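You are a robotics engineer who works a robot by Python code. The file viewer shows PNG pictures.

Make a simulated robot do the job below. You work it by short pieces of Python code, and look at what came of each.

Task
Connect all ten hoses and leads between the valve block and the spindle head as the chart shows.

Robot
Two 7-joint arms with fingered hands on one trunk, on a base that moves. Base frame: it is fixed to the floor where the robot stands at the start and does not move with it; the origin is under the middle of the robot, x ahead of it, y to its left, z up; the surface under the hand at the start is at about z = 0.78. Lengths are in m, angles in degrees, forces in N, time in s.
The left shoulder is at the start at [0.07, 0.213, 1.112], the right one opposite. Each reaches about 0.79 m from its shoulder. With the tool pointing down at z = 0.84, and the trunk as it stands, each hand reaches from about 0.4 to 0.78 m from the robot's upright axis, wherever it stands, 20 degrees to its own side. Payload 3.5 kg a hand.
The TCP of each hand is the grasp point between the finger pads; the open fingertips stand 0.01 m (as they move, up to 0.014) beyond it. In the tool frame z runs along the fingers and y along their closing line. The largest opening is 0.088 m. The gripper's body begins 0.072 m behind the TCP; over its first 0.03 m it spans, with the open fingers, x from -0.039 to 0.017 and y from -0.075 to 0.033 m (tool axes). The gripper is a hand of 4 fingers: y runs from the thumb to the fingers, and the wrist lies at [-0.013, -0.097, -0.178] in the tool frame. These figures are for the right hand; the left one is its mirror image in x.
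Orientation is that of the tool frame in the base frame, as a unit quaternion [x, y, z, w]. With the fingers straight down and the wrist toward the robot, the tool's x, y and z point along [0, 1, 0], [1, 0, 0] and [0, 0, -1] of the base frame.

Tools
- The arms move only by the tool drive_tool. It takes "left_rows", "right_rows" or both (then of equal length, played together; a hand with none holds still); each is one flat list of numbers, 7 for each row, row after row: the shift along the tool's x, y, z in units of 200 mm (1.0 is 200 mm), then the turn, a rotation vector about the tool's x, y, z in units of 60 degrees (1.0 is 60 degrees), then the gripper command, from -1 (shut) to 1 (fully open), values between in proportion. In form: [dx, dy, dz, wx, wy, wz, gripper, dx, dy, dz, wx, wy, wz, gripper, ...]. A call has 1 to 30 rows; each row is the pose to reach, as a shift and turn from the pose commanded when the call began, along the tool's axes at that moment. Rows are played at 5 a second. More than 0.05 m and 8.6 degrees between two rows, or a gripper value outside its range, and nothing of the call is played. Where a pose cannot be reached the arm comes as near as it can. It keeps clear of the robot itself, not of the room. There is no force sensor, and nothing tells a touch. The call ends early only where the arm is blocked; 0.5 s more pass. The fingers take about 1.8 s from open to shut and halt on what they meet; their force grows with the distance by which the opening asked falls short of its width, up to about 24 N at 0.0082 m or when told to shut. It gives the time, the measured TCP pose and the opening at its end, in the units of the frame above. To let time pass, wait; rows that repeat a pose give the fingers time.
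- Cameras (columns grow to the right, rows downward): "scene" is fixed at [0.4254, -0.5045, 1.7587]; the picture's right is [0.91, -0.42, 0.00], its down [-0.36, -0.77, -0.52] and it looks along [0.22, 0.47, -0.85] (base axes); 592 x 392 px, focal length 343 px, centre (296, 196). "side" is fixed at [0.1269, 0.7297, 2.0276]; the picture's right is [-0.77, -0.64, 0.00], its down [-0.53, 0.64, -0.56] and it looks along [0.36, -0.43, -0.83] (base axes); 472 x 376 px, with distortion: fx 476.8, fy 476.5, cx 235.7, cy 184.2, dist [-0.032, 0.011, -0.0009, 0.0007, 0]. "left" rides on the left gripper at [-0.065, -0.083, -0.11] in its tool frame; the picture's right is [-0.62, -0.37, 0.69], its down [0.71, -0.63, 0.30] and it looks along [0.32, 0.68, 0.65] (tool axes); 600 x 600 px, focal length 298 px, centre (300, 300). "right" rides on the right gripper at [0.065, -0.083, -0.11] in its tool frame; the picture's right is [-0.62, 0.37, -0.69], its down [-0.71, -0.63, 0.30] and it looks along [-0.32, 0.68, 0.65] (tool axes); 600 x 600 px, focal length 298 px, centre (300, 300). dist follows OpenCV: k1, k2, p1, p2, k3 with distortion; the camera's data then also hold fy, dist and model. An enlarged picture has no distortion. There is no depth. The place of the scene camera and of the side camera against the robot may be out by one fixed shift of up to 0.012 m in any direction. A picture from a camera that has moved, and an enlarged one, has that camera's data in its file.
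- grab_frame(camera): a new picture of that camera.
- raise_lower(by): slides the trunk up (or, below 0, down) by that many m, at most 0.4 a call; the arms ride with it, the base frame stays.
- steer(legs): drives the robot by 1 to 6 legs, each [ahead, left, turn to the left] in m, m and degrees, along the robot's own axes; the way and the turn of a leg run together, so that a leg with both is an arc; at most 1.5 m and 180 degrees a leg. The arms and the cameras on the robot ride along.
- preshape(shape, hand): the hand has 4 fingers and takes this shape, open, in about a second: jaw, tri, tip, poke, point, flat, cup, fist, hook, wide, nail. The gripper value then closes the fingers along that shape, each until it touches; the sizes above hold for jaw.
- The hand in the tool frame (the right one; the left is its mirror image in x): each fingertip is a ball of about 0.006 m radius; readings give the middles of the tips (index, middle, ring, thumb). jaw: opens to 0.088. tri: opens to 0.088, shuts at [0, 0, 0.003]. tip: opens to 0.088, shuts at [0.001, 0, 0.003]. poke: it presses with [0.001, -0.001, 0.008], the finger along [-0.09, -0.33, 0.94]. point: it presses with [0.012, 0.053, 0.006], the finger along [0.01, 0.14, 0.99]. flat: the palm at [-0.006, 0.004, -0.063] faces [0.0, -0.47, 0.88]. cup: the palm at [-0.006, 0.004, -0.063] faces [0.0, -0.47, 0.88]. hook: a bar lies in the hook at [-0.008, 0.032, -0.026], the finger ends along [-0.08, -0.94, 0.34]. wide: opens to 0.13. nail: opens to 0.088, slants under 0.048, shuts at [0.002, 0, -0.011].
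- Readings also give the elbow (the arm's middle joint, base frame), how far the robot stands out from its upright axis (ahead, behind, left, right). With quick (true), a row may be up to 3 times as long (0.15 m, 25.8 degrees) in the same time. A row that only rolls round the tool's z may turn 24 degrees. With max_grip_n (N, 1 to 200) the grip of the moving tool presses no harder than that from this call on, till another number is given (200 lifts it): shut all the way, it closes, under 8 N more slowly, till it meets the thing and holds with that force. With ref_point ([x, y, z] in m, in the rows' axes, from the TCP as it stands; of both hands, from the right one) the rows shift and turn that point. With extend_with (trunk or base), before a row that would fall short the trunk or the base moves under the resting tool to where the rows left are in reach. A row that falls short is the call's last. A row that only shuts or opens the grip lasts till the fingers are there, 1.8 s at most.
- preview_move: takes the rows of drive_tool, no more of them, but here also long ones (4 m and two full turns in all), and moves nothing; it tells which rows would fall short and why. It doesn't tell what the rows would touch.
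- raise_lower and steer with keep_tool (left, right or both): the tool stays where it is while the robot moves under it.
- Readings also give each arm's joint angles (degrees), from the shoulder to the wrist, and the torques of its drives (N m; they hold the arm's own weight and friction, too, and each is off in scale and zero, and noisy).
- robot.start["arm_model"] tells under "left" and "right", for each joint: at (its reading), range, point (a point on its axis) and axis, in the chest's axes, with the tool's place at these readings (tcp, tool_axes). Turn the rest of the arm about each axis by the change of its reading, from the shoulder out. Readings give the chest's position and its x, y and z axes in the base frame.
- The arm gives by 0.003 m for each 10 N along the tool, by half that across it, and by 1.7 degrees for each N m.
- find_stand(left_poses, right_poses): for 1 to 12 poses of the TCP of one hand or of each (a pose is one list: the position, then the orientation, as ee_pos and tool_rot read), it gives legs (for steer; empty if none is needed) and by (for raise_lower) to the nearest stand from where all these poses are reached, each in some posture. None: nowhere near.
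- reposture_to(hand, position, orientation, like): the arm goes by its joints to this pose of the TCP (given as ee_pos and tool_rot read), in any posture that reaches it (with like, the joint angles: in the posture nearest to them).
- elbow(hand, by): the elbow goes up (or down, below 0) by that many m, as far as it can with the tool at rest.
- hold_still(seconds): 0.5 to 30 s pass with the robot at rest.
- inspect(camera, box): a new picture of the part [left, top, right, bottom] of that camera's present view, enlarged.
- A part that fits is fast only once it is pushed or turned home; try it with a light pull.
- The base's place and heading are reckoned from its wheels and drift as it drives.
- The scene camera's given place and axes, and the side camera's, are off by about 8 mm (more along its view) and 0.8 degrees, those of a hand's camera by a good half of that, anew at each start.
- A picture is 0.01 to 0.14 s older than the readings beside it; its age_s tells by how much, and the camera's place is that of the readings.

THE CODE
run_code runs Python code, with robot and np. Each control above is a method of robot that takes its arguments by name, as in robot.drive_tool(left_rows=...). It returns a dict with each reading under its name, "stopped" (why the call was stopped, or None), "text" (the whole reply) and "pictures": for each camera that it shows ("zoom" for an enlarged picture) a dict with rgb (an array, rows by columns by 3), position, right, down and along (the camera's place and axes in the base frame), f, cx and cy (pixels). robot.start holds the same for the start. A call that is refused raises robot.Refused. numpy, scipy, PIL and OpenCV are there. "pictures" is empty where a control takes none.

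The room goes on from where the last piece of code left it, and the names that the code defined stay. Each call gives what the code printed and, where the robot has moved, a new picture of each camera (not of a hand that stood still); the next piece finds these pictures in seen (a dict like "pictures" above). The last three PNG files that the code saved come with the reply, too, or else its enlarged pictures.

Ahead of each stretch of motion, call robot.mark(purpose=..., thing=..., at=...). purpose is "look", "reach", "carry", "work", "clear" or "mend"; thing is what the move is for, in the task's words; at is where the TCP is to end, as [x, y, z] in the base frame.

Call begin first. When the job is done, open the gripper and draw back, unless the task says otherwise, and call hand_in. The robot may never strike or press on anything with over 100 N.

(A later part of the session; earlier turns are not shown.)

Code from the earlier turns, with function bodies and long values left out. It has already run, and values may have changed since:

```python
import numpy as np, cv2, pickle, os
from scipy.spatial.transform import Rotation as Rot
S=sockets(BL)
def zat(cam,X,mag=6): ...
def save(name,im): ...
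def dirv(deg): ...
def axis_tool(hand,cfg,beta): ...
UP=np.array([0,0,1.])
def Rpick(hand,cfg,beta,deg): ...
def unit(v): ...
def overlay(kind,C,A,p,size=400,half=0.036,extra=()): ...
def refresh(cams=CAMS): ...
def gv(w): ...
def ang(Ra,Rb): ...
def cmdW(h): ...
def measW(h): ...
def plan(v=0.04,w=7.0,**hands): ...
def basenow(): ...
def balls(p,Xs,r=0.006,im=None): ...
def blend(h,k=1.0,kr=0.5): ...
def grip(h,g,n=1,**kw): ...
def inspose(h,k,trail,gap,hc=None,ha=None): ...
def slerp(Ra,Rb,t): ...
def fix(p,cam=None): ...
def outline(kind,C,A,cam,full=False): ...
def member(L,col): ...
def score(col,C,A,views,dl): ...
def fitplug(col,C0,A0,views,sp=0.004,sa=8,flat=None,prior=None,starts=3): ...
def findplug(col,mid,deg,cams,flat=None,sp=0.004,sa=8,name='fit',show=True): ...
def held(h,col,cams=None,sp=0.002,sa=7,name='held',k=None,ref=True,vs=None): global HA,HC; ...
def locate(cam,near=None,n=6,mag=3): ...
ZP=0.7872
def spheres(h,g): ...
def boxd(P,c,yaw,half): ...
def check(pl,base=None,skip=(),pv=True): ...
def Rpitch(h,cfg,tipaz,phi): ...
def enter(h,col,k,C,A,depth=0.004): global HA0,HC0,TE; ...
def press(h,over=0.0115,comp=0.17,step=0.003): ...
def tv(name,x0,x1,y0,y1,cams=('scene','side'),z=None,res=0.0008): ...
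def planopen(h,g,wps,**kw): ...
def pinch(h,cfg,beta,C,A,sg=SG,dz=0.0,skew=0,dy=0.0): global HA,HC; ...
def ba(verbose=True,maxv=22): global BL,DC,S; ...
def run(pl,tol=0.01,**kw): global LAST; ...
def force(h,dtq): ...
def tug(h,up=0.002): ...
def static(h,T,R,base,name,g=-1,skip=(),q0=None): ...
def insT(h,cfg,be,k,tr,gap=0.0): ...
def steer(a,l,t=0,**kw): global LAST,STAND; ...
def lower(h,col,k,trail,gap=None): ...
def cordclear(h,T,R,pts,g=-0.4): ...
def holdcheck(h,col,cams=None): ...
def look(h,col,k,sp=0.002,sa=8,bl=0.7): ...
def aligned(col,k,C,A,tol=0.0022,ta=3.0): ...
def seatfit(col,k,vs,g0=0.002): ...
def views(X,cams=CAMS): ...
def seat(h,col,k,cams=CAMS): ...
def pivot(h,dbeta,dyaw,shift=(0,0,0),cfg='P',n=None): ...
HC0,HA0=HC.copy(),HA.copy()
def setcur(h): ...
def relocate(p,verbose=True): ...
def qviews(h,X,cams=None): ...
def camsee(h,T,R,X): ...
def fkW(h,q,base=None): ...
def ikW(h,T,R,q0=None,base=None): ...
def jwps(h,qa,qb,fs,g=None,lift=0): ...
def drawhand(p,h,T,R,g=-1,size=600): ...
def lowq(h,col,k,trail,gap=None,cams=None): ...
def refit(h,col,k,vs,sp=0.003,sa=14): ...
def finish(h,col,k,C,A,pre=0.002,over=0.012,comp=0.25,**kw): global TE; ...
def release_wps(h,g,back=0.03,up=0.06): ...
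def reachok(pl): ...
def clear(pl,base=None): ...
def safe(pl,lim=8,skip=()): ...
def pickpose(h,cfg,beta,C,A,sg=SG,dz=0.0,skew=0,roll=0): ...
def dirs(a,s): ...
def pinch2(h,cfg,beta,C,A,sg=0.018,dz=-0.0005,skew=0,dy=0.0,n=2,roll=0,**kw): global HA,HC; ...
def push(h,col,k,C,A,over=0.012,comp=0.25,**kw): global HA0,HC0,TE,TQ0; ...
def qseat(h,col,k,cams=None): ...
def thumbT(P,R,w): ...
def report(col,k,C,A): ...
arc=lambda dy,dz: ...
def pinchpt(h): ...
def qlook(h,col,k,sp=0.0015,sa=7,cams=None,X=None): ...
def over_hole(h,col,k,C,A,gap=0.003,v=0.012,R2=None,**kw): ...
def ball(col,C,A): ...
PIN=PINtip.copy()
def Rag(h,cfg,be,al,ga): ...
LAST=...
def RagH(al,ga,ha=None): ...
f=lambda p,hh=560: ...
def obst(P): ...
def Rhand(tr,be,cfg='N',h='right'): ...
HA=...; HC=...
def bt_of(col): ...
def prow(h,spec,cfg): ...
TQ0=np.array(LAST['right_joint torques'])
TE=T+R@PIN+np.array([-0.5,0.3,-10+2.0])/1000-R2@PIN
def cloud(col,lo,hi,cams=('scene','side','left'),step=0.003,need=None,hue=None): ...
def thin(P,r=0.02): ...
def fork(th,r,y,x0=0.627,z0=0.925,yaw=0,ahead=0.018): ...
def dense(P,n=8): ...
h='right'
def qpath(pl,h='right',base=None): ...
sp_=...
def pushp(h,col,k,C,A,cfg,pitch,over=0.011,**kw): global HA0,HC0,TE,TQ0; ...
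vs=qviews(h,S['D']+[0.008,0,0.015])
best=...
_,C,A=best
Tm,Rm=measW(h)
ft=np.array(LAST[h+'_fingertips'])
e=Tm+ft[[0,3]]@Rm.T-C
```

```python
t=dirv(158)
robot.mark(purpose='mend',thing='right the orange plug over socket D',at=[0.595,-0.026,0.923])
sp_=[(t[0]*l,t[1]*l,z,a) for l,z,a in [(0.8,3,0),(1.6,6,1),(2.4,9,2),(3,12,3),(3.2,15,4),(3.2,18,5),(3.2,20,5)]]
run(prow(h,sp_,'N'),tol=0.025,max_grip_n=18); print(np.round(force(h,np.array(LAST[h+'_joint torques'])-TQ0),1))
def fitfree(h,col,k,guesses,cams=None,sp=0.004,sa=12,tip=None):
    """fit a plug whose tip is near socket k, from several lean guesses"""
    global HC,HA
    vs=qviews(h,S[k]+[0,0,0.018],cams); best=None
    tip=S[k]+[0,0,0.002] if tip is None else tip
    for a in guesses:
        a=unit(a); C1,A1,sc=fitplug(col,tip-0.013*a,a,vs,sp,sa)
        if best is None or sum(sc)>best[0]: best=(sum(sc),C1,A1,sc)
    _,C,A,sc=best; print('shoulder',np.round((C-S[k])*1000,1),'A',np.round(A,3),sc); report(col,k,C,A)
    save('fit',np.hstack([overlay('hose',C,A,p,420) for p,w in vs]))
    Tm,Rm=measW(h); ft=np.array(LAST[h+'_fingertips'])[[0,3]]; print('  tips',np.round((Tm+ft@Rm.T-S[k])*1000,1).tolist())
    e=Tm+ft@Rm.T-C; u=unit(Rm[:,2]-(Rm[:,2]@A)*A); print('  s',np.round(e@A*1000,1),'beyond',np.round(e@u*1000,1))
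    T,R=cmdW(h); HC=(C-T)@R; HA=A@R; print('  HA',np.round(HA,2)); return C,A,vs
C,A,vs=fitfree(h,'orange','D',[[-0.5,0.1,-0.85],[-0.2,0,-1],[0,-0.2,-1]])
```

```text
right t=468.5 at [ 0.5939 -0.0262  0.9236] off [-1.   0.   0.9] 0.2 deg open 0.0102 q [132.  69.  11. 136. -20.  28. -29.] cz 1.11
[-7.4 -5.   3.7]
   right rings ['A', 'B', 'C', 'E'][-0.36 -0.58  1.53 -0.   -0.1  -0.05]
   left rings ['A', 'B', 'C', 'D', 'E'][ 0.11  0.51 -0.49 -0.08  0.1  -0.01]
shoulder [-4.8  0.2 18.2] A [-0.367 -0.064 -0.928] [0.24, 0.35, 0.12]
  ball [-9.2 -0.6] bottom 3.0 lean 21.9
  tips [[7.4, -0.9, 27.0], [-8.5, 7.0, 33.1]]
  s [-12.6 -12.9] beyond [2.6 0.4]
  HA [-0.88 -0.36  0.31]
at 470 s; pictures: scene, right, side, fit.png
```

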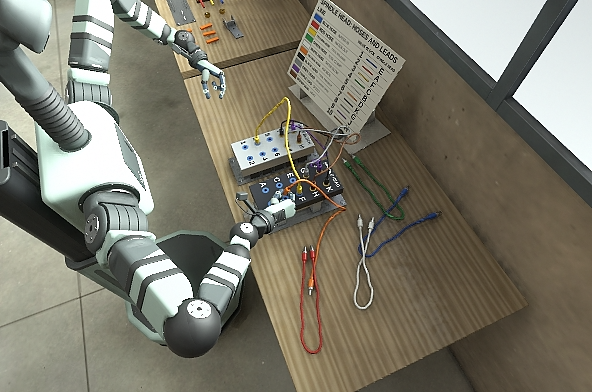

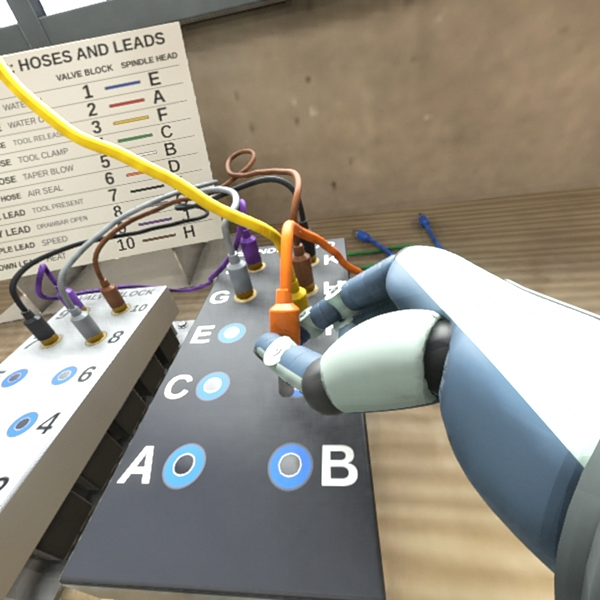

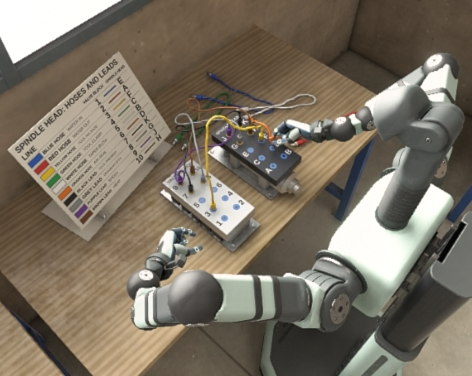

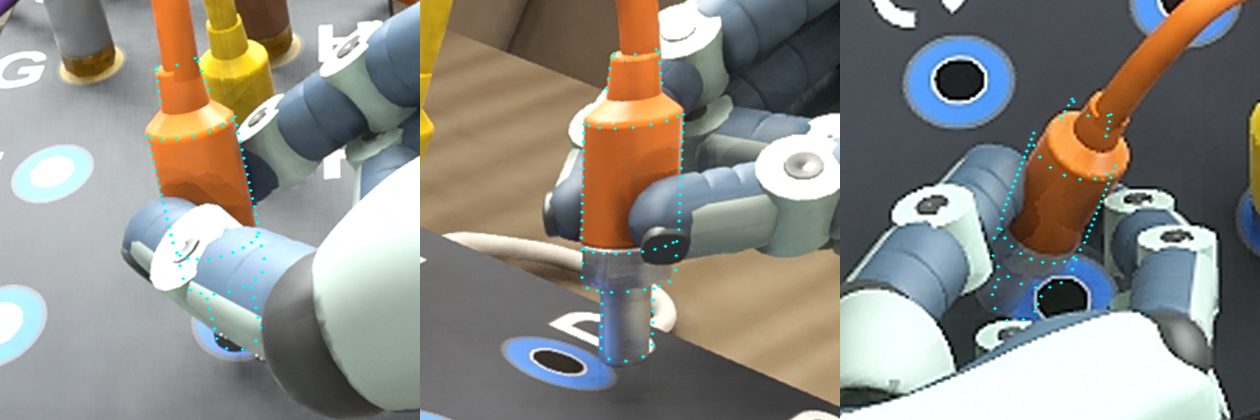

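```python
print(np.array(LAST['right_fingertips'])[[0,3]], LAST['right_opening'])
T,R=cmdW(h); ax=unit(np.cross(A,-UP)); 
for d in (10,15,20):
    R2=Rot.from_rotvec(np.radians(d)*ax).as_matrix()@R
    b=ball('orange',C,A); bt=(b-T)@R; Tn=S['D']+[0,0,0.007]-R2@bt
    print(d,Tn,R2@HA); check(plan(v=0.012,w=4,**{h:[(Tn,R2)]}))
    check({h:[(Tn+[0,0,-0.019],R2,-1)]},pv=False)
```

```text
[[ 0.0009  0.0122  0.0035]
 [ 0.0077 -0.0051  0.0013]] 0.0102
10 [ 0.6007 -0.0263  0.9233] [-0.2026 -0.0354 -0.9786]
right 4 rows; margin (9, 0) err 0.0000 end q [113.  71.  20. 133. -40.  25. -46.] {'spindle': (15.1, 'rdip', 3), 'pF': (19.4, 'itip', 3)}
every row is in reach
right 1 rows; margin (14, 0) err 0.0000 end q [107.  67.  21. 130. -46.  24. -48.] {'spindle': (-2.2, 'rdip', 0), 'pF': (19.4, 'itip', 0)}
15 [ 0.5989 -0.0266  0.9233] [-0.1178 -0.0206 -0.9928]
right 5 rows; margin (9, 0) err 0.0000 end q [103.  70.  24. 131. -49.  22. -53.] {'spindle': (13.8, 'rdip', 4), 'pF': (21.2, 'itip', 4)}
every row is in reach
right 1 rows; margin (16, 0) err 0.0000 end q [ 99.  66.  24. 128. -55.  21. -54.] {'spindle': (-2.6, 'rdip', 0), 'pF': (21.2, 'itip', 0)}
20 [ 0.5972 -0.0269  0.9232] [-0.0322 -0.0056 -0.9995]
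right 7 rows; margin (9, 0) err 0.0000 end q [ 93.  69.  30. 129. -57.  18. -60.] {'spindle': (12.4, 'rdip', 6), 'pF': (23.0, 'itip', 6)}
every row is in reach
right 1 rows; margin (18, 0) err 0.0000 end q [ 90.  65.  28. 126. -63.  18. -60.] {'spindle': (-2.5, 'rdip', 0), 'pF': (23.0, 'itip', 0)}
at 475 s; pictures: scene, side
```

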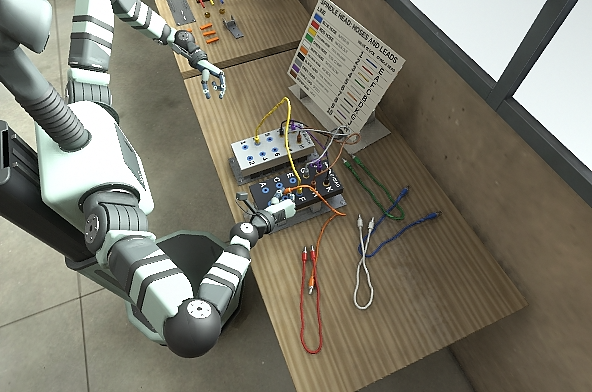

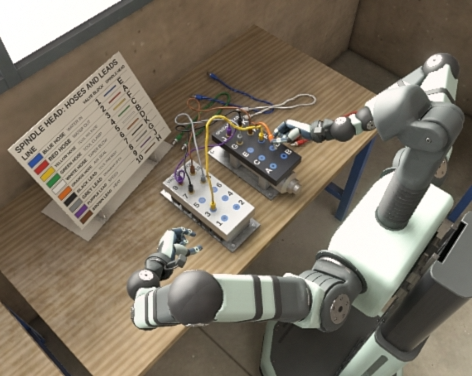

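```python
r=refresh()
C,A,vs=fitfree(h,'orange','D',[A,[-0.5,0,-0.85]],tip=C+0.013*A,sp=0.002,sa=8)
T,R=cmdW(h); ax=unit(np.cross(A,-UP)); R2=Rot.from_rotvec(np.radians(12)*ax).as_matrix()@R
print(np.array(r['right_fingertips'])[[0,3]] if 'right_fingertips' in r else r.keys())
```

```text
right rings ['A', 'B', 'C', 'E'][-0.34 -0.59  1.58 -0.   -0.09 -0.05]
   left rings ['A', 'B', 'C', 'D', 'E'][ 0.17  0.49 -0.47 -0.08  0.09 -0.01]
shoulder [-1.5 -0.9 16.4] A [-0.382  0.039 -0.923] [0.1, 0.16, 0.2]
  ball [-6.1 -0.4] bottom 1.2 lean 22.6
  tips [[7.4, -0.9, 27.0], [-8.5, 7.0, 33.1]]
  s [-13.2 -12.5] beyond [ 2.7 -0. ]
  HA [-0.82 -0.41  0.39]
dict_keys(['stopped', 'text', 'taken', 'pictures'])
at 481 s; pictures: fit.png
```

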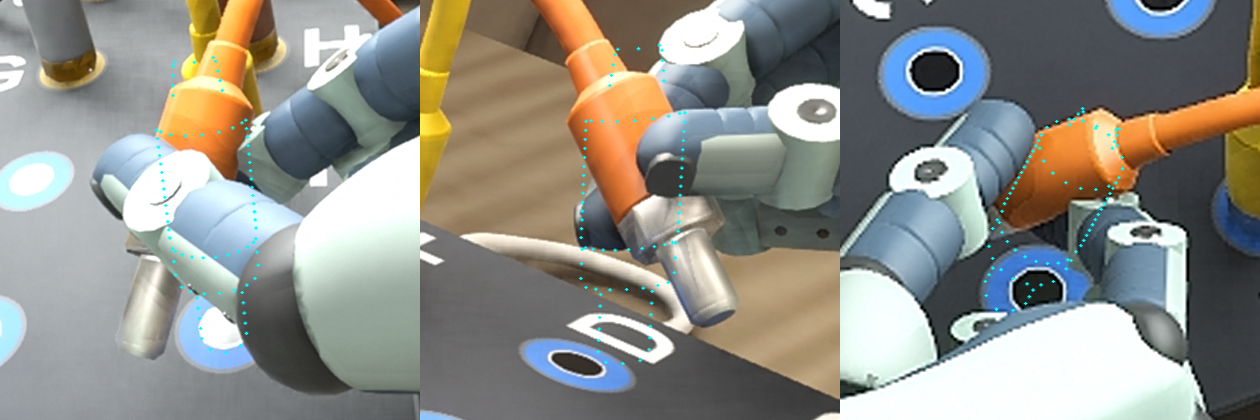

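```python
LAST=robot.hold_still(seconds=0.5); refresh()
print(np.array(LAST['right_fingertips'])[[0,3]], LAST['right_opening'],LAST['time_s'])
C,A,vs=fitfree(h,'orange','D',[[-0.8,0.2,-0.55],[-0.7,0.4,-0.6]],tip=S['D']+[-0.015,0.003,0.008],sp=0.004,sa=12)
save('ov',np.hstack([f(zat('scene',S['D']+[0.05,-0.08,-0.03],2.5),500),f(zat('left',S['D']+[0,-0.03,0.02],3),500)]))
```

```text
[[ 0.0016  0.0094  0.0026]
 [ 0.0174  0.0023 -0.0016]] 0.0078 484.4
   right rings ['A', 'B', 'C', 'E'][-0.3  -0.57  1.63 -0.01 -0.09 -0.04]
   left rings ['A', 'B', 'C', 'D', 'E'][ 0.18  0.5  -0.45 -0.08  0.09 -0.01]
shoulder [-6.2 -2.6 26.5] A [-0.81   0.366 -0.458] [0.09, 0.29, 0.12]
  ball [-16.    1.8] bottom 17.0 lean 62.8
  tips [[3.9, -0.7, 25.6], [-1.8, 6.4, 40.9]]
  s [-7.  -6.8] beyond [7.4 3. ]
  HA [-0.33 -0.91  0.26]
at 492 s; pictures: scene, side, fit.png, ov.png
```

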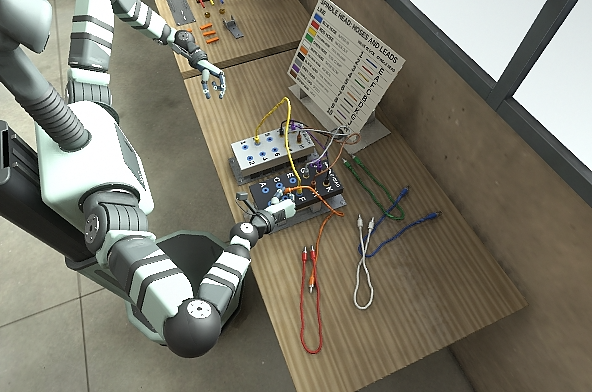

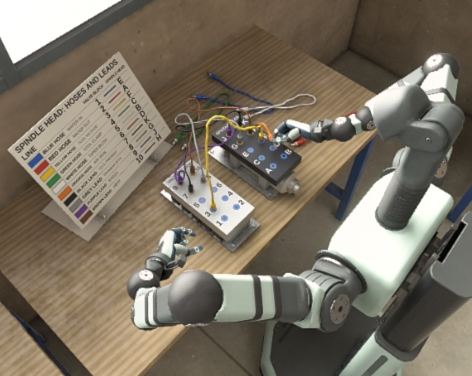

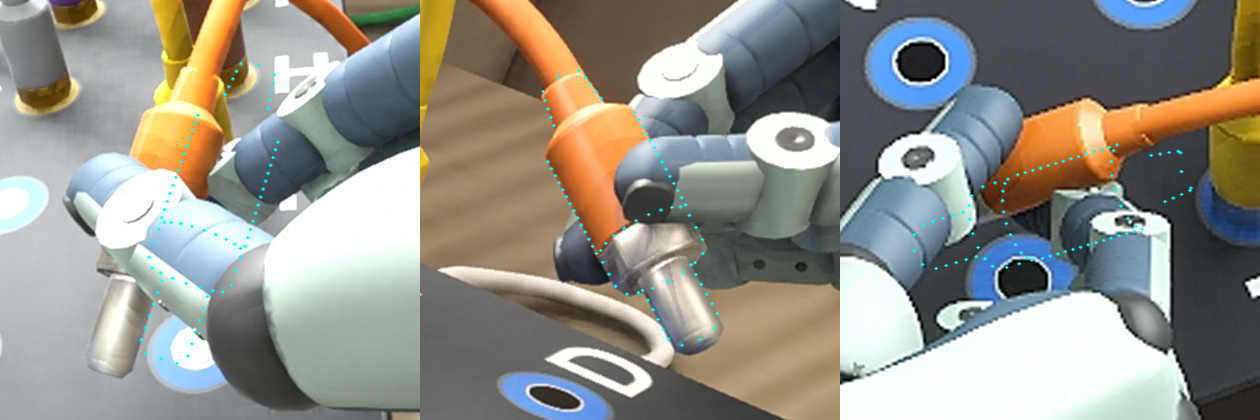

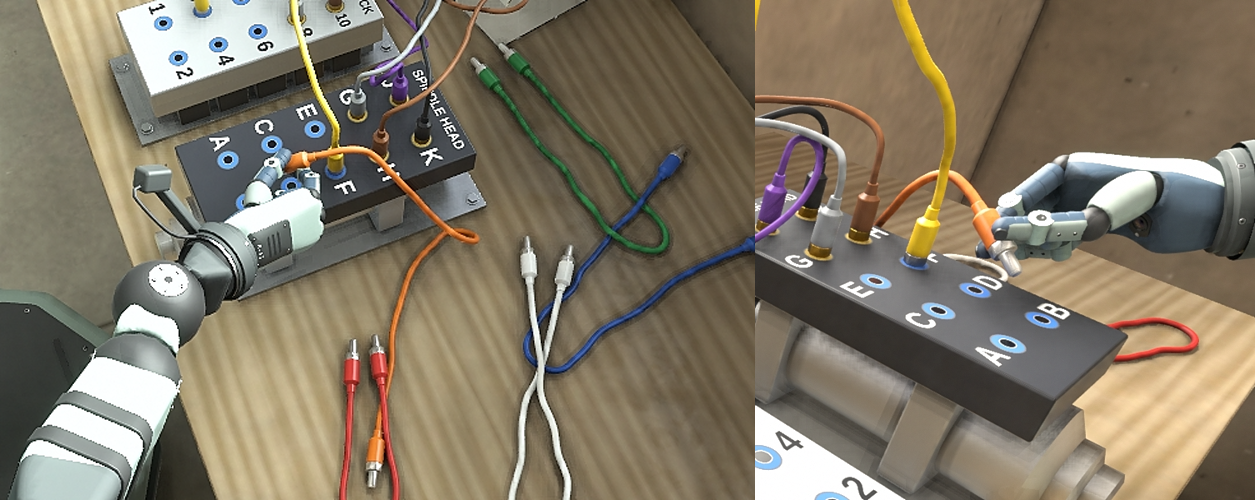

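```python
grip(h,-1,2,max_grip_n=9)
print(np.array(LAST['right_fingertips'])[[0,3]])
LAST=robot.hold_still(seconds=1.0)
print(np.array(LAST['right_fingertips'])[[0,3]], LAST['right_opening'])
refresh(['right','left','scene'])
X=S['D']+[0,0,0.022]
save('z',np.hstack([f(zat('right',X,2.5),420),f(zat('left',X,6),420),f(zat('scene',X,6),420)]))
```

```text
right t=495.9 at [ 0.5932 -0.0268  0.9212] off [-1.7 -0.6 -1.5] 0.2 deg open 0.0041 q [132.  70.  11. 136. -21.  28. -29.] cz 1.1101
[[ 0.0022  0.0089  0.0046]
 [ 0.0174 -0.0008 -0.0003]]
[[ 0.0003  0.0123  0.0041]
 [ 0.0136 -0.0038  0.0007]] 0.0055
at 501 s; pictures: scene, right, side, z.png
```

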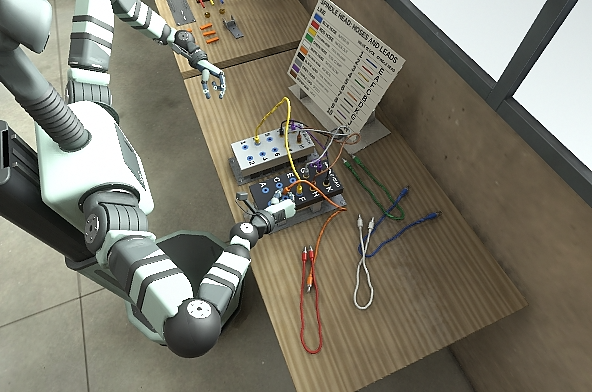

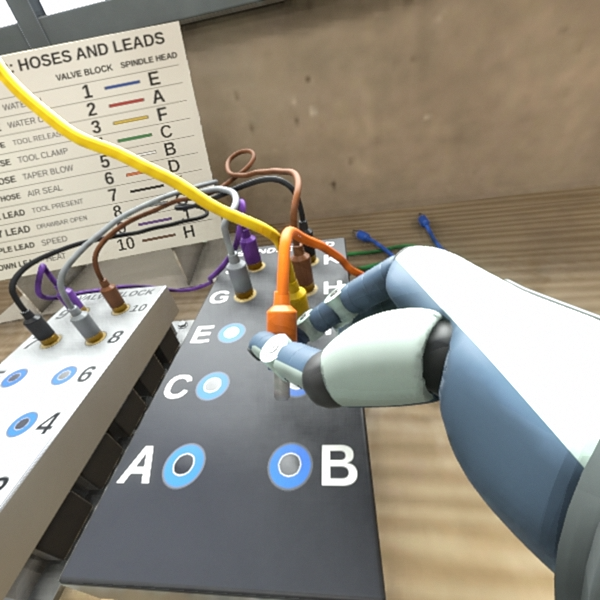

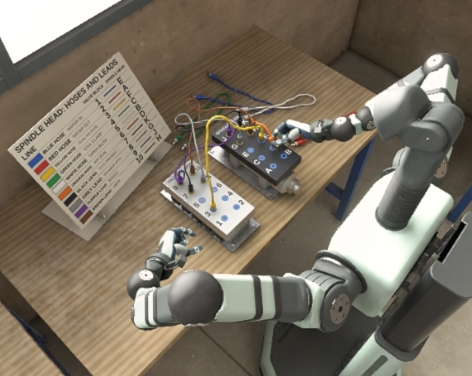

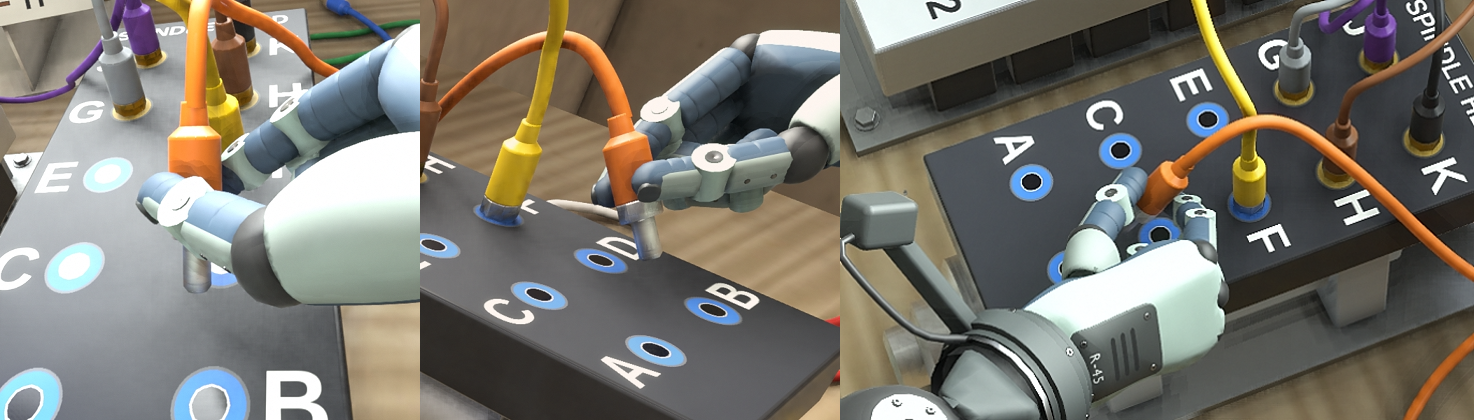

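```python
LAST=robot.hold_still(seconds=0.5)
print(np.array(LAST['right_fingertips'])[[0,3]], LAST['right_opening'],LAST['time_s'])
refresh(['right','left','scene'])
C,A,vs=fitfree(h,'orange','D',[[-0.5,-0.1,-0.85],[-0.3,-0.1,-0.9]],tip=S['D']+[-0.012,0.0,0.012],sp=0.004,sa=12)
```

```text
[[ 0.0003  0.0123  0.0041]
 [ 0.0136 -0.0038  0.0007]] 0.0047 504.6
   right rings ['A', 'B', 'C', 'E'][-0.32 -0.63  1.56 -0.   -0.09 -0.06]
   left rings ['A', 'B', 'C', 'D', 'E'][ 0.16  0.49 -0.48 -0.08  0.09 -0.01]
shoulder [-8.9  4.1 21.6] A [-0.653  0.116 -0.748] [0.24, 0.29, 0.18]
  ball [-16.8   5.5] bottom 8.5 lean 41.6
  tips [[6.8, -1.2, 23.8], [-7.4, 8.5, 36.1]]
  s [-12.5 -11.4] beyond [ 3.3 -0.6]
  HA [-0.68 -0.69  0.27]
at 505 s; pictures: scene, side, fit.png
```

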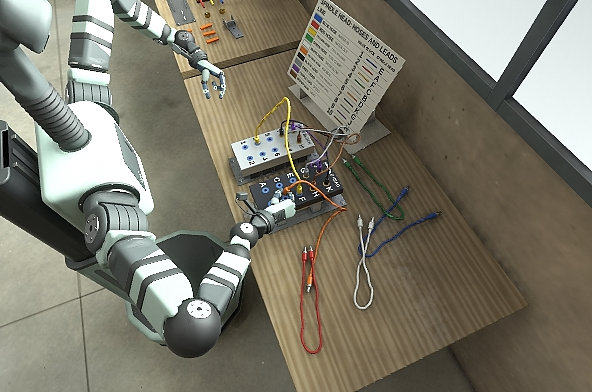

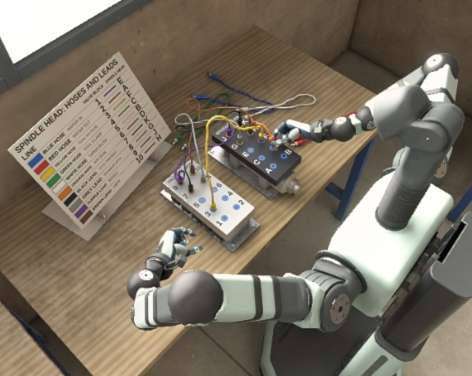

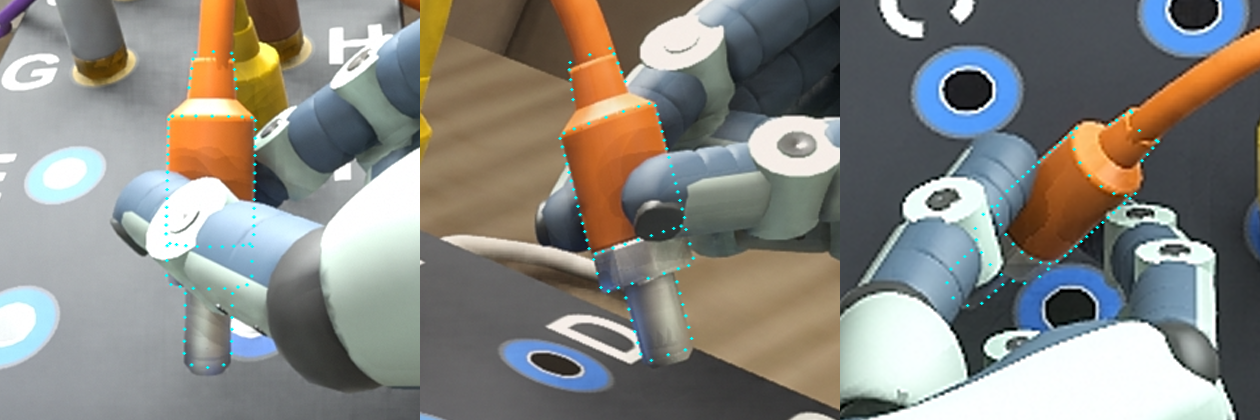

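```python
grip(h,-1,2,max_grip_n=5)
print(np.array(LAST['right_fingertips'])[[0,3]])
LAST=robot.hold_still(seconds=1.0)
print(np.array(LAST['right_fingertips'])[[0,3]], LAST['right_opening'],LAST['time_s'])
refresh(['right','left','scene'])
C,A,vs=fitfree(h,'orange','D',[[-0.5,0.1,-0.85],[-0.25,0,-0.95]],tip=S['D']+[-0.010,0.003,0.006],sp=0.004,sa=12)
```

```text
right t=505.9 at [ 0.5932 -0.0268  0.9212] off [-1.7 -0.6 -1.5] 0.2 deg open 0.0041 q [132.  70.  11. 136. -21.  28. -29.] cz 1.1101
[[ 0.      0.0134  0.0042]
 [ 0.0104 -0.0068  0.002 ]]
[[-0.0004  0.0116  0.004 ]
 [ 0.0072 -0.0049  0.0026]] 0.0065 507.2
   right rings ['A', 'B', 'C', 'E'][-0.35 -0.56  1.57 -0.01 -0.09 -0.05]
   left rings ['A', 'B', 'C', 'D', 'E'][ 0.18  0.48 -0.44 -0.08  0.09 -0.01]
shoulder [-5.7 -4.  17.6] A [-0.258  0.11  -0.96 ] [0.12, 0.15, 0.2]
  ball [-8.8 -2.6] bottom 2.0 lean 16.3
  tips [[6.1, -1.4, 23.3], [-8.6, 7.2, 29.8]]
  s [-8.2 -9.6] beyond [8.1 7.4]
  HA [-0.8  -0.33  0.5 ]
at 509 s; pictures: scene, side, fit.png
```

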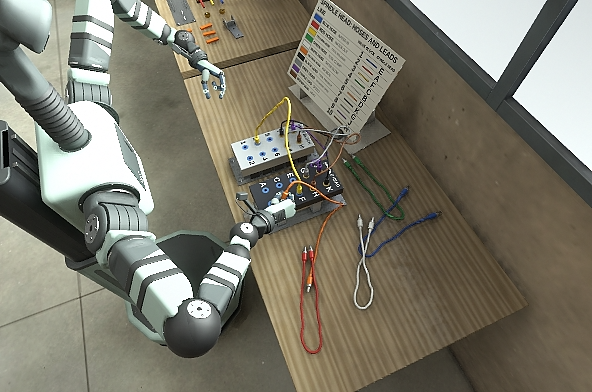

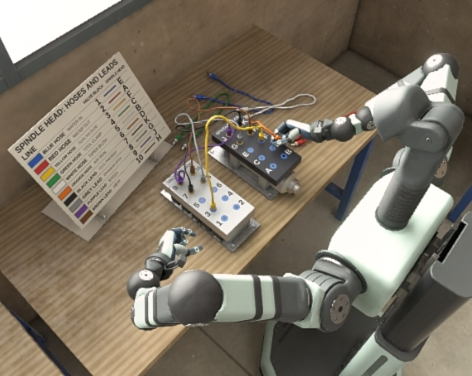

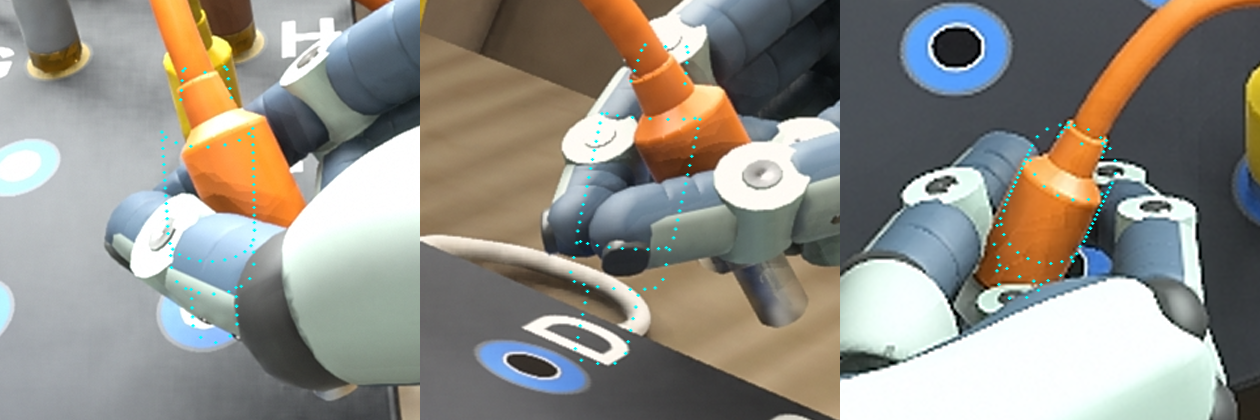

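```python
LAST=robot.hold_still(seconds=0.5)
print(np.array(LAST['right_fingertips'])[[0,3]], LAST['right_opening'],LAST['time_s'])
refresh()
X=S['D']+[0,-0.015,0.022]
save('z',np.hstack([f(zat('right',X,2),420),f(zat('left',X,5),420),f(zat('side',X,6),420)]))
tv('tv',0.42,0.9,-0.52,0.05,res=0.0009)
```

```text
[[ 0.0005  0.007   0.0022]
 [ 0.0052 -0.0025  0.0007]] 0.0053 509.7
at 510 s; pictures: scene, side, z.png, tv.png
```

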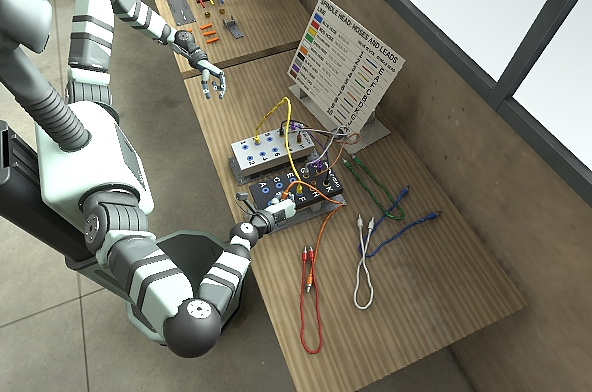

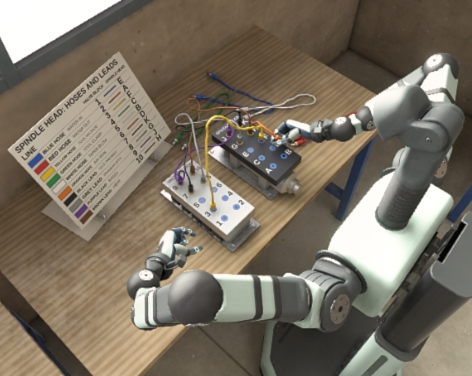

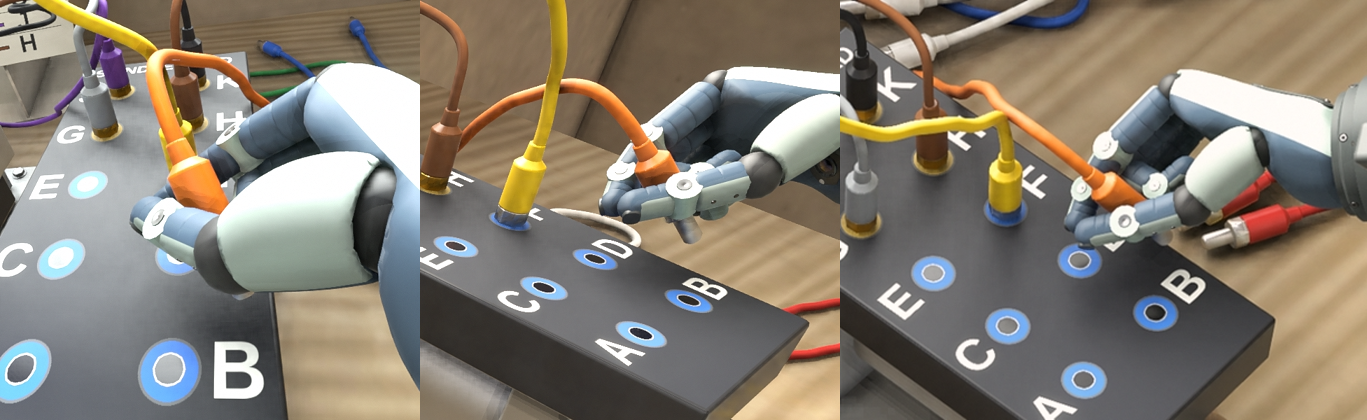

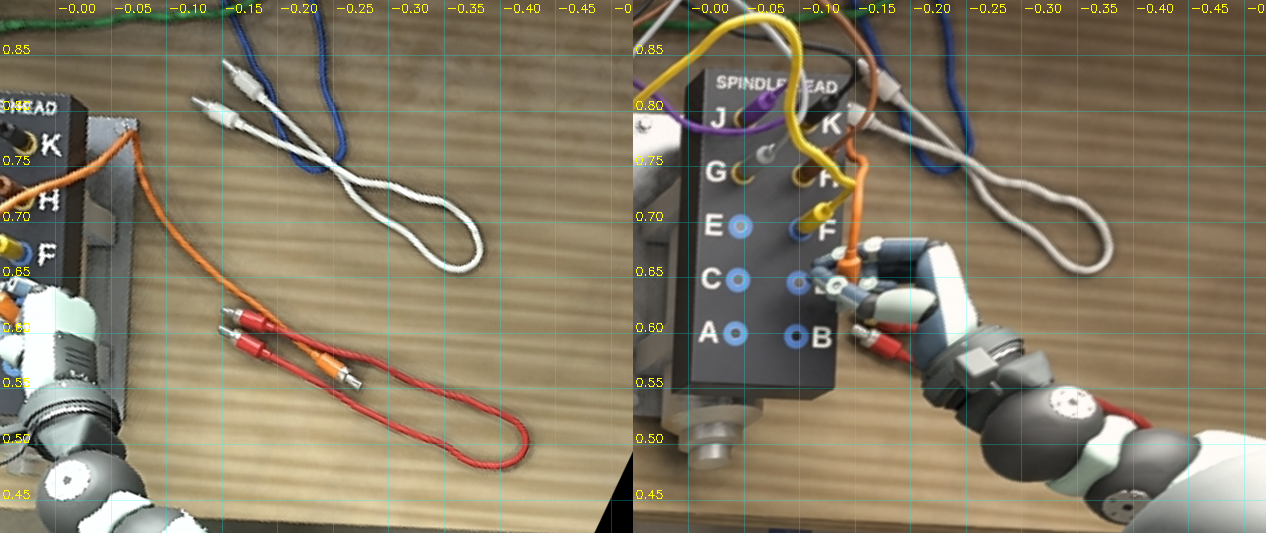

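```python
T,R=cmdW(h); Rd=Rpick(h,'N',82,238); Td=np.array([0.64,-0.275,0.797])
wps=[(T+[0,-0.02,0.015],R),([0.61,-0.13,0.93],slerp(R,Rd,0.35)),([0.635,-0.24,0.86],slerp(R,Rd,0.8)),(Td,Rd)]
pl=plan(v=0.035,**{h:wps})
if safe(pl):
    robot.mark(purpose='mend',thing='lay the orange plug on the table to grip anew',at=[float(x) for x in Td])
    run(pl); refresh()
    X=Td+[0,0,0.01]; save('z',np.hstack([f(zat('right',X,2),460),f(zat('scene',X,6),460)]))
```

```text
right 12 rows; margin (8, 3) err 0.0000 end q [124.  31.   4. 100.  28.  18.  -3.] {'table': (8.1, 'itip', 11), 'spindle': (27.4, 'ttip', 0), 'pF': (29.4, 'itip', 0)}
right t=512.6 at [ 0.6377 -0.2751  0.7972] off [-2.3 -0.1  0.2] 0.3 deg open 0.0048 q [125.  32.   4. 102.  29.  20.  -3.] cz 1.1094
at 513 s; pictures: scene, right, side, z.png
```

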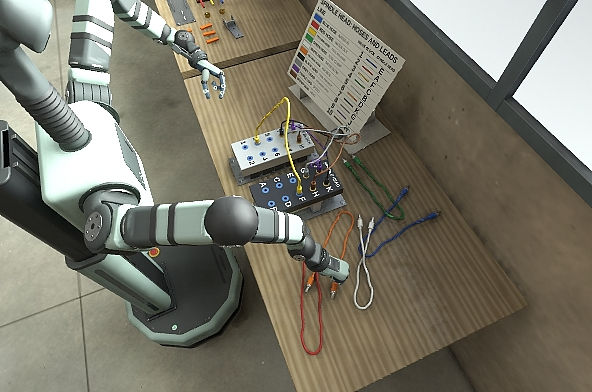

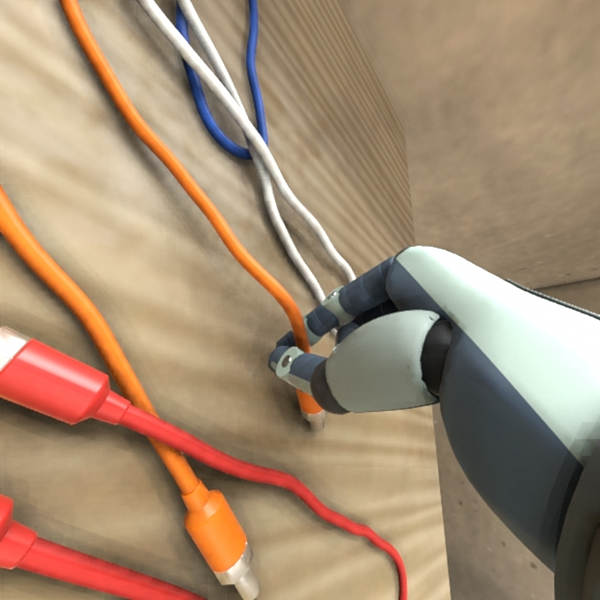

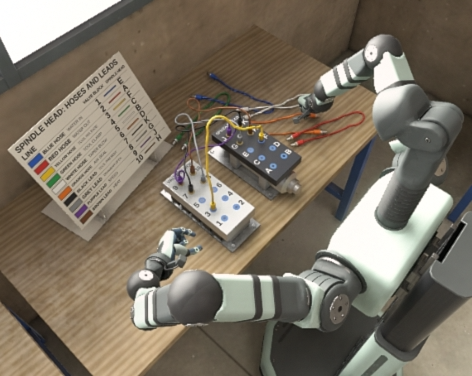

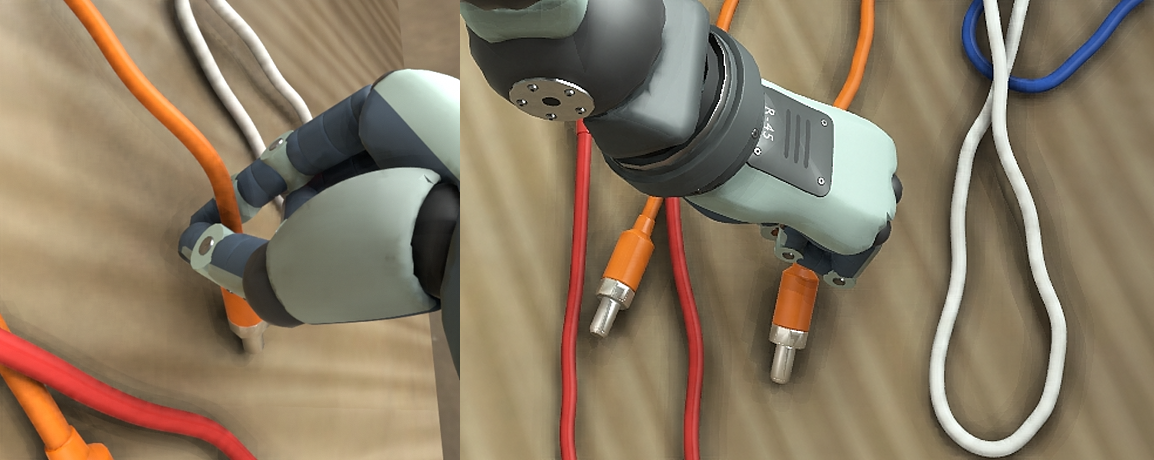

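```python
Co,Ao=findplug('orange',[0.615,-0.32],-120,('scene','right'),flat=ZP,sp=0.01,sa=12)
Tp,Rp=pickpose(h,'N',48,Co,Ao,0.018,-0.0008); T,R=cmdW(h); g=gv(0.028)
robot.mark(purpose='reach',thing='orange hose plug',at=[float(x) for x in Tp])
grip(h,g,1,max_grip_n=17)
pl=planopen(h,g,[(T+[0,0,0.018]+(Tp-T)*[0.4,0.4,0],slerp(R,Rp,0.45)),(Tp+[0,0,0.022],Rp)],v=0.02)
if safe(pl,lim=5):
    run(pl); refresh(); print(blend(h))
    Co,Ao=findplug('orange',Co-0.016*Ao,Ao,('right','scene'),flat=ZP,sp=0.004,sa=8,name='fit2')
```

```text
fit shoulder [ 0.613  -0.31    0.7872] dir -130.3 slope 0.0 [('scene', 0.31), ('right', 0.05)]
right t=513.7 at [ 0.6378 -0.2753  0.7973] off [-2.2 -0.3  0.3] 0.3 deg open 0.0274 q [125.  32.   4. 102.  29.  20.  -3.] cz 1.1094
right 7 rows; margin (28, 6) err 0.0000 end q [109.   6.   2.  84.  56.  -4.   5.] {'table': (11.7, 'itip', 0)}
right t=516.2 at [ 0.6239 -0.2962  0.8112] off [-2.1 -1.4  0.6] 0.2 deg open 0.0275 q [110.   8.   4.  84.  58.  -2.   3.] cz 1.1094
[ 1.5684  1.2617 -1.5926]
fit2 shoulder [ 0.6139 -0.311   0.7872] dir -133.8 slope 0.0 [('right', 0.07), ('scene', 0.3)]
at 516 s; pictures: scene, right, side, fit.png, fit2.png
```

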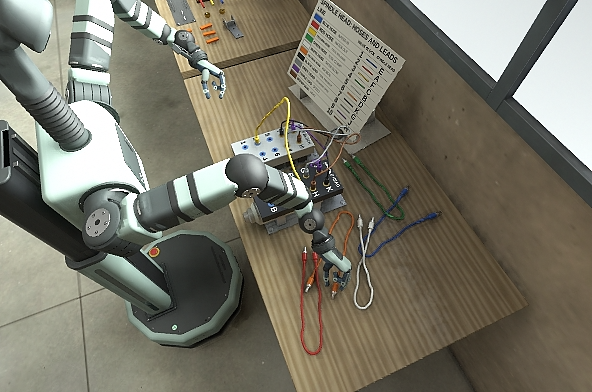

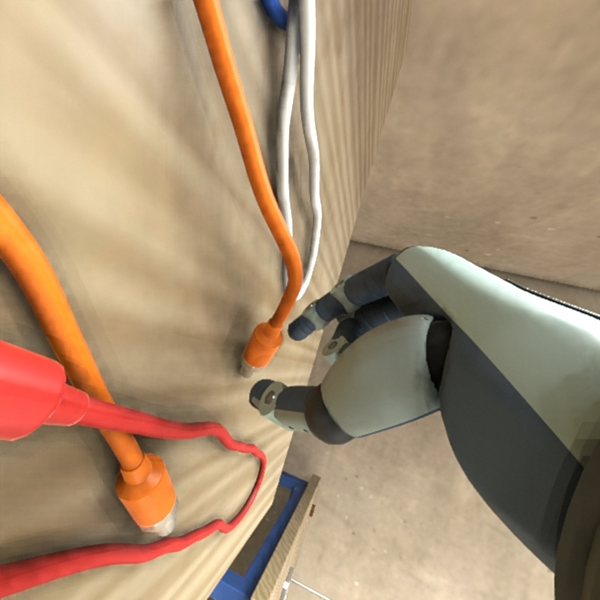

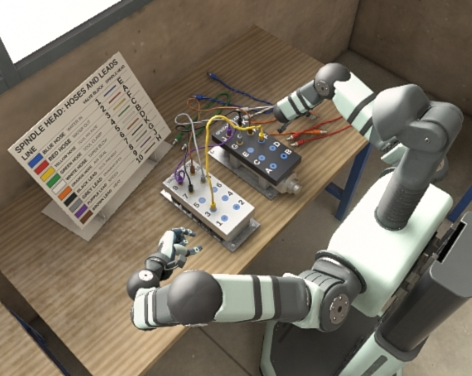

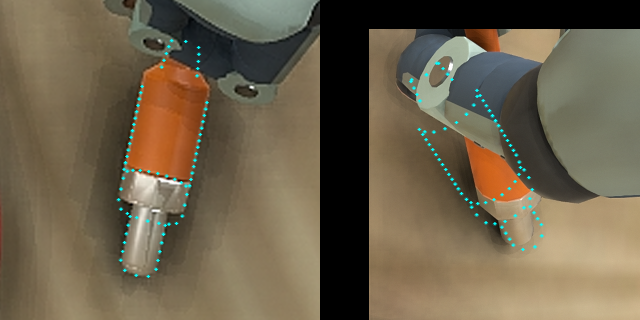

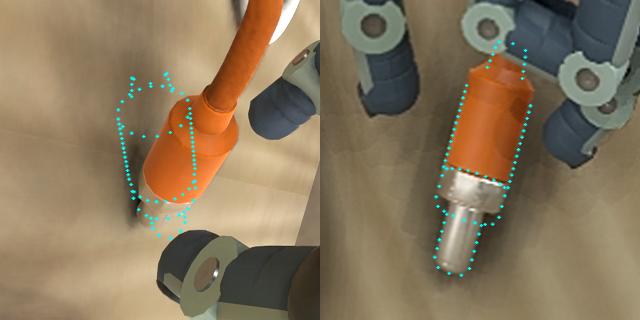

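```python
Co,Ao=findplug('orange',[0.622,-0.298,0.797],dirs(-128,-22),('right','scene'),flat=None,sp=0.004,sa=10)
Co,Ao=findplug('orange',Co-0.016*Ao,Ao,('right','scene'),flat=None,sp=0.001,sa=3)
for be in (45,48,55):
    Tp,Rp=pickpose(h,'N',be,Co,Ao,0.018,-0.0008); print(be,Tp,ang(Rp,cmdW(h)[1])); static(h,Tp,Rp,basenow(),'pick',q0=np.array(LAST['right_joint angles']))
```

```text
fit shoulder [ 0.6159 -0.3096  0.7879] dir -132.7 slope -23.1 [('right', 0.42), ('scene', 0.32)]
fit shoulder [ 0.6159 -0.3097  0.7879] dir -132.8 slope -23.1 [('right', 0.43), ('scene', 0.31)]
45 [ 0.6281 -0.2965  0.797 ] 20.200152369180152
pick                   [117  20   5  93  45   7  10] e 0.000 m 39 {}
48 [ 0.628  -0.2966  0.7971] 23.17869902789381
pick                   [119  22   5  95  43   9  10] e 0.000 m 41 {}
55 [ 0.6278 -0.2969  0.7972] 30.14499402456321
pick                   [122  28   5  98  38  14   9] e 0.000 m 46 {}
at 516 s; pictures: fit.png
```

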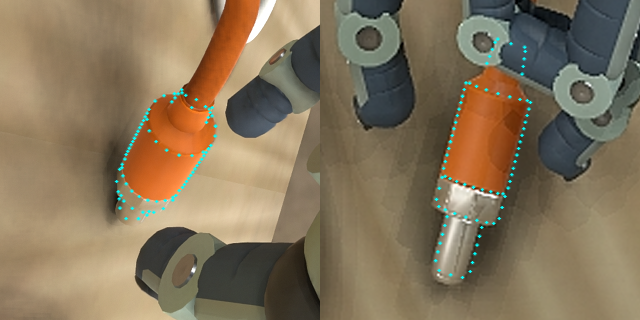

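```python
pinch2('right','N',40,Co,Ao,sg=0.0185,dz=-0.0005,max_grip_n=17)
C,A,vs=qlook('right','orange',None,cams=('right','scene'))
```

```text
right t=517.4 at [ 0.6281 -0.2958  0.7969] off [-0.4  0.3 -0.5] 0.5 deg open 0.0275 q [115.  17.   6.  90.  50.   5.   9.] cz 1.1106
right t=519.1 at [ 0.628  -0.2967  0.7979] off [-0.5 -0.6  0.5] 0.5 deg open 0.0077 q [114.  17.   6.  90.  50.   5.   9.] cz 1.1106
[ 0.0011  0.0084  0.0036  0.0002 -0.0119  0.002 ]
   right rings []
held [-0.012  -0.001   0.0166] [-0.5848 -0.0515  0.8095] beta 35.8 pinch at s=-18.6 off [ 1.8 -1.7  1.2] [('right', 0.18), ('scene', 0.27)]
  tips s [-18.2 -17.9] beyond axis [ 2.8 -0.3] side [  8.4 -11.8]
at 519 s; pictures: scene, right, side, held.png
```

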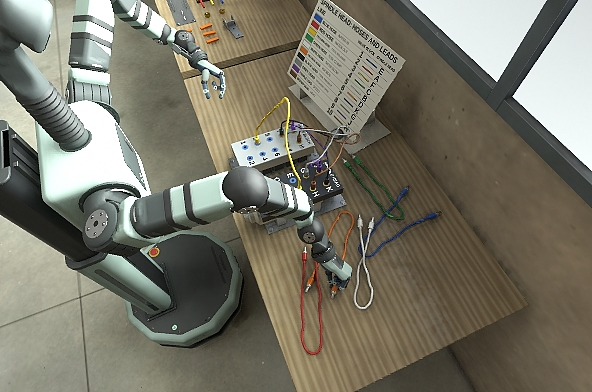

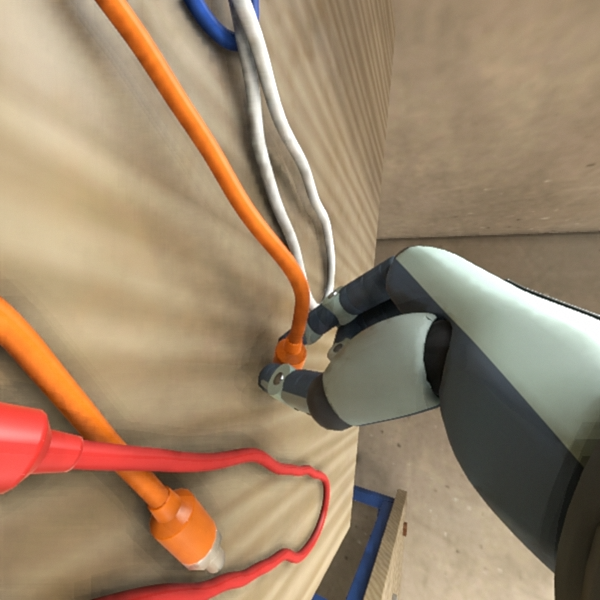

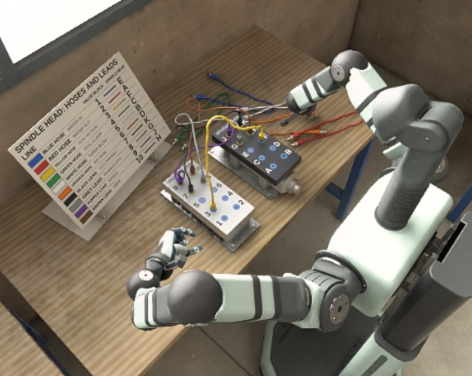

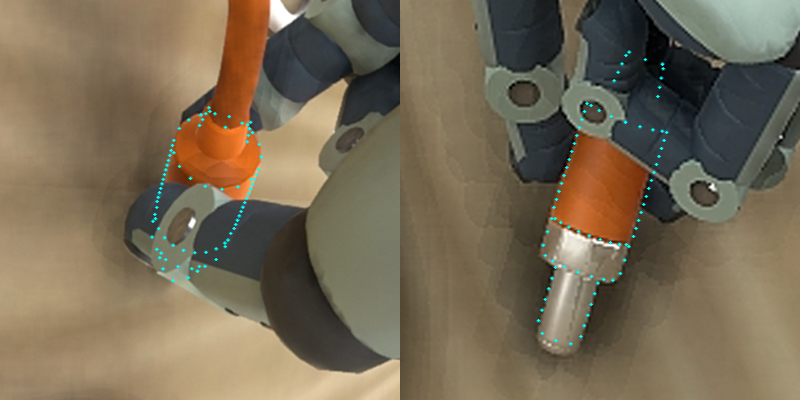

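```python
T,R=cmdW(h); T4,R4=insT(h,'N',58,'D',252,0.032)
wps=[(T+[-0.003,0.003,0.03],R),([0.61,-0.22,0.91],RagH(248,58)),([0.595,-0.10,0.96],RagH(256,90)),(T4,R4)]
pl=plan(v=0.035,**{h:wps})
if safe(pl):
    robot.mark(purpose='carry',thing='orange hose plug to socket D',at=[float(x) for x in T4])
    run(pl); HA=axis_tool(h,'N',55); HC=PIN+0.018*HA
    C,A,vs=qlook(h,'orange','D',sp=0.002,sa=20); report('orange','D',C,A); print(np.array(LAST['right_fingertips'])[[0,3]])
```

```text
right 16 rows; margin (5, 9) err 0.0000 end q [144.  45. -10. 134. -37.  22. -13.] {'table': (21.2, 'itip', 0), 'pF': (26.6, 'itip', 15)}
right t=523.4 at [ 0.5987 -0.03    0.9481] off [ 0.3 -1.   0.4] 0.2 deg open 0.003 q [145.  67.   6. 135. -11.  22. -18.] cz 1.1105
   right rings ['A', 'B', 'C', 'D', 'E'][-1.11 -0.22 -0.31 -0.04 -0.03 -0.05]
   left rings ['A', 'B', 'C', 'D', 'E'][ 0.3  -0.03 -0.18  0.    0.02  0.01]
held [-0.0156 -0.0036  0.0125] [-0.8484 -0.129   0.5135] beta 58.8 pinch at s=-20.1 off [ 0.1 -1.5 -0.3] [('right', 0.09), ('left', 0.08), ('scene', 0.14)]
  tip - socket [-5.3  1.3 17.8] shoulder - socket [-3.5  1.  31.7] tilt [-7.3  1.5]
  tips s [-21.1 -20.1] beyond axis [-0.1 -2.3] side [ 3.4 -5.2]
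  ball [-5.   1.3] bottom 15.7 lean 7.5
[[ 0.0019  0.0019  0.0026]
 [ 0.0012 -0.007   0.0012]]
at 523 s; pictures: scene, right, side, held.png
```

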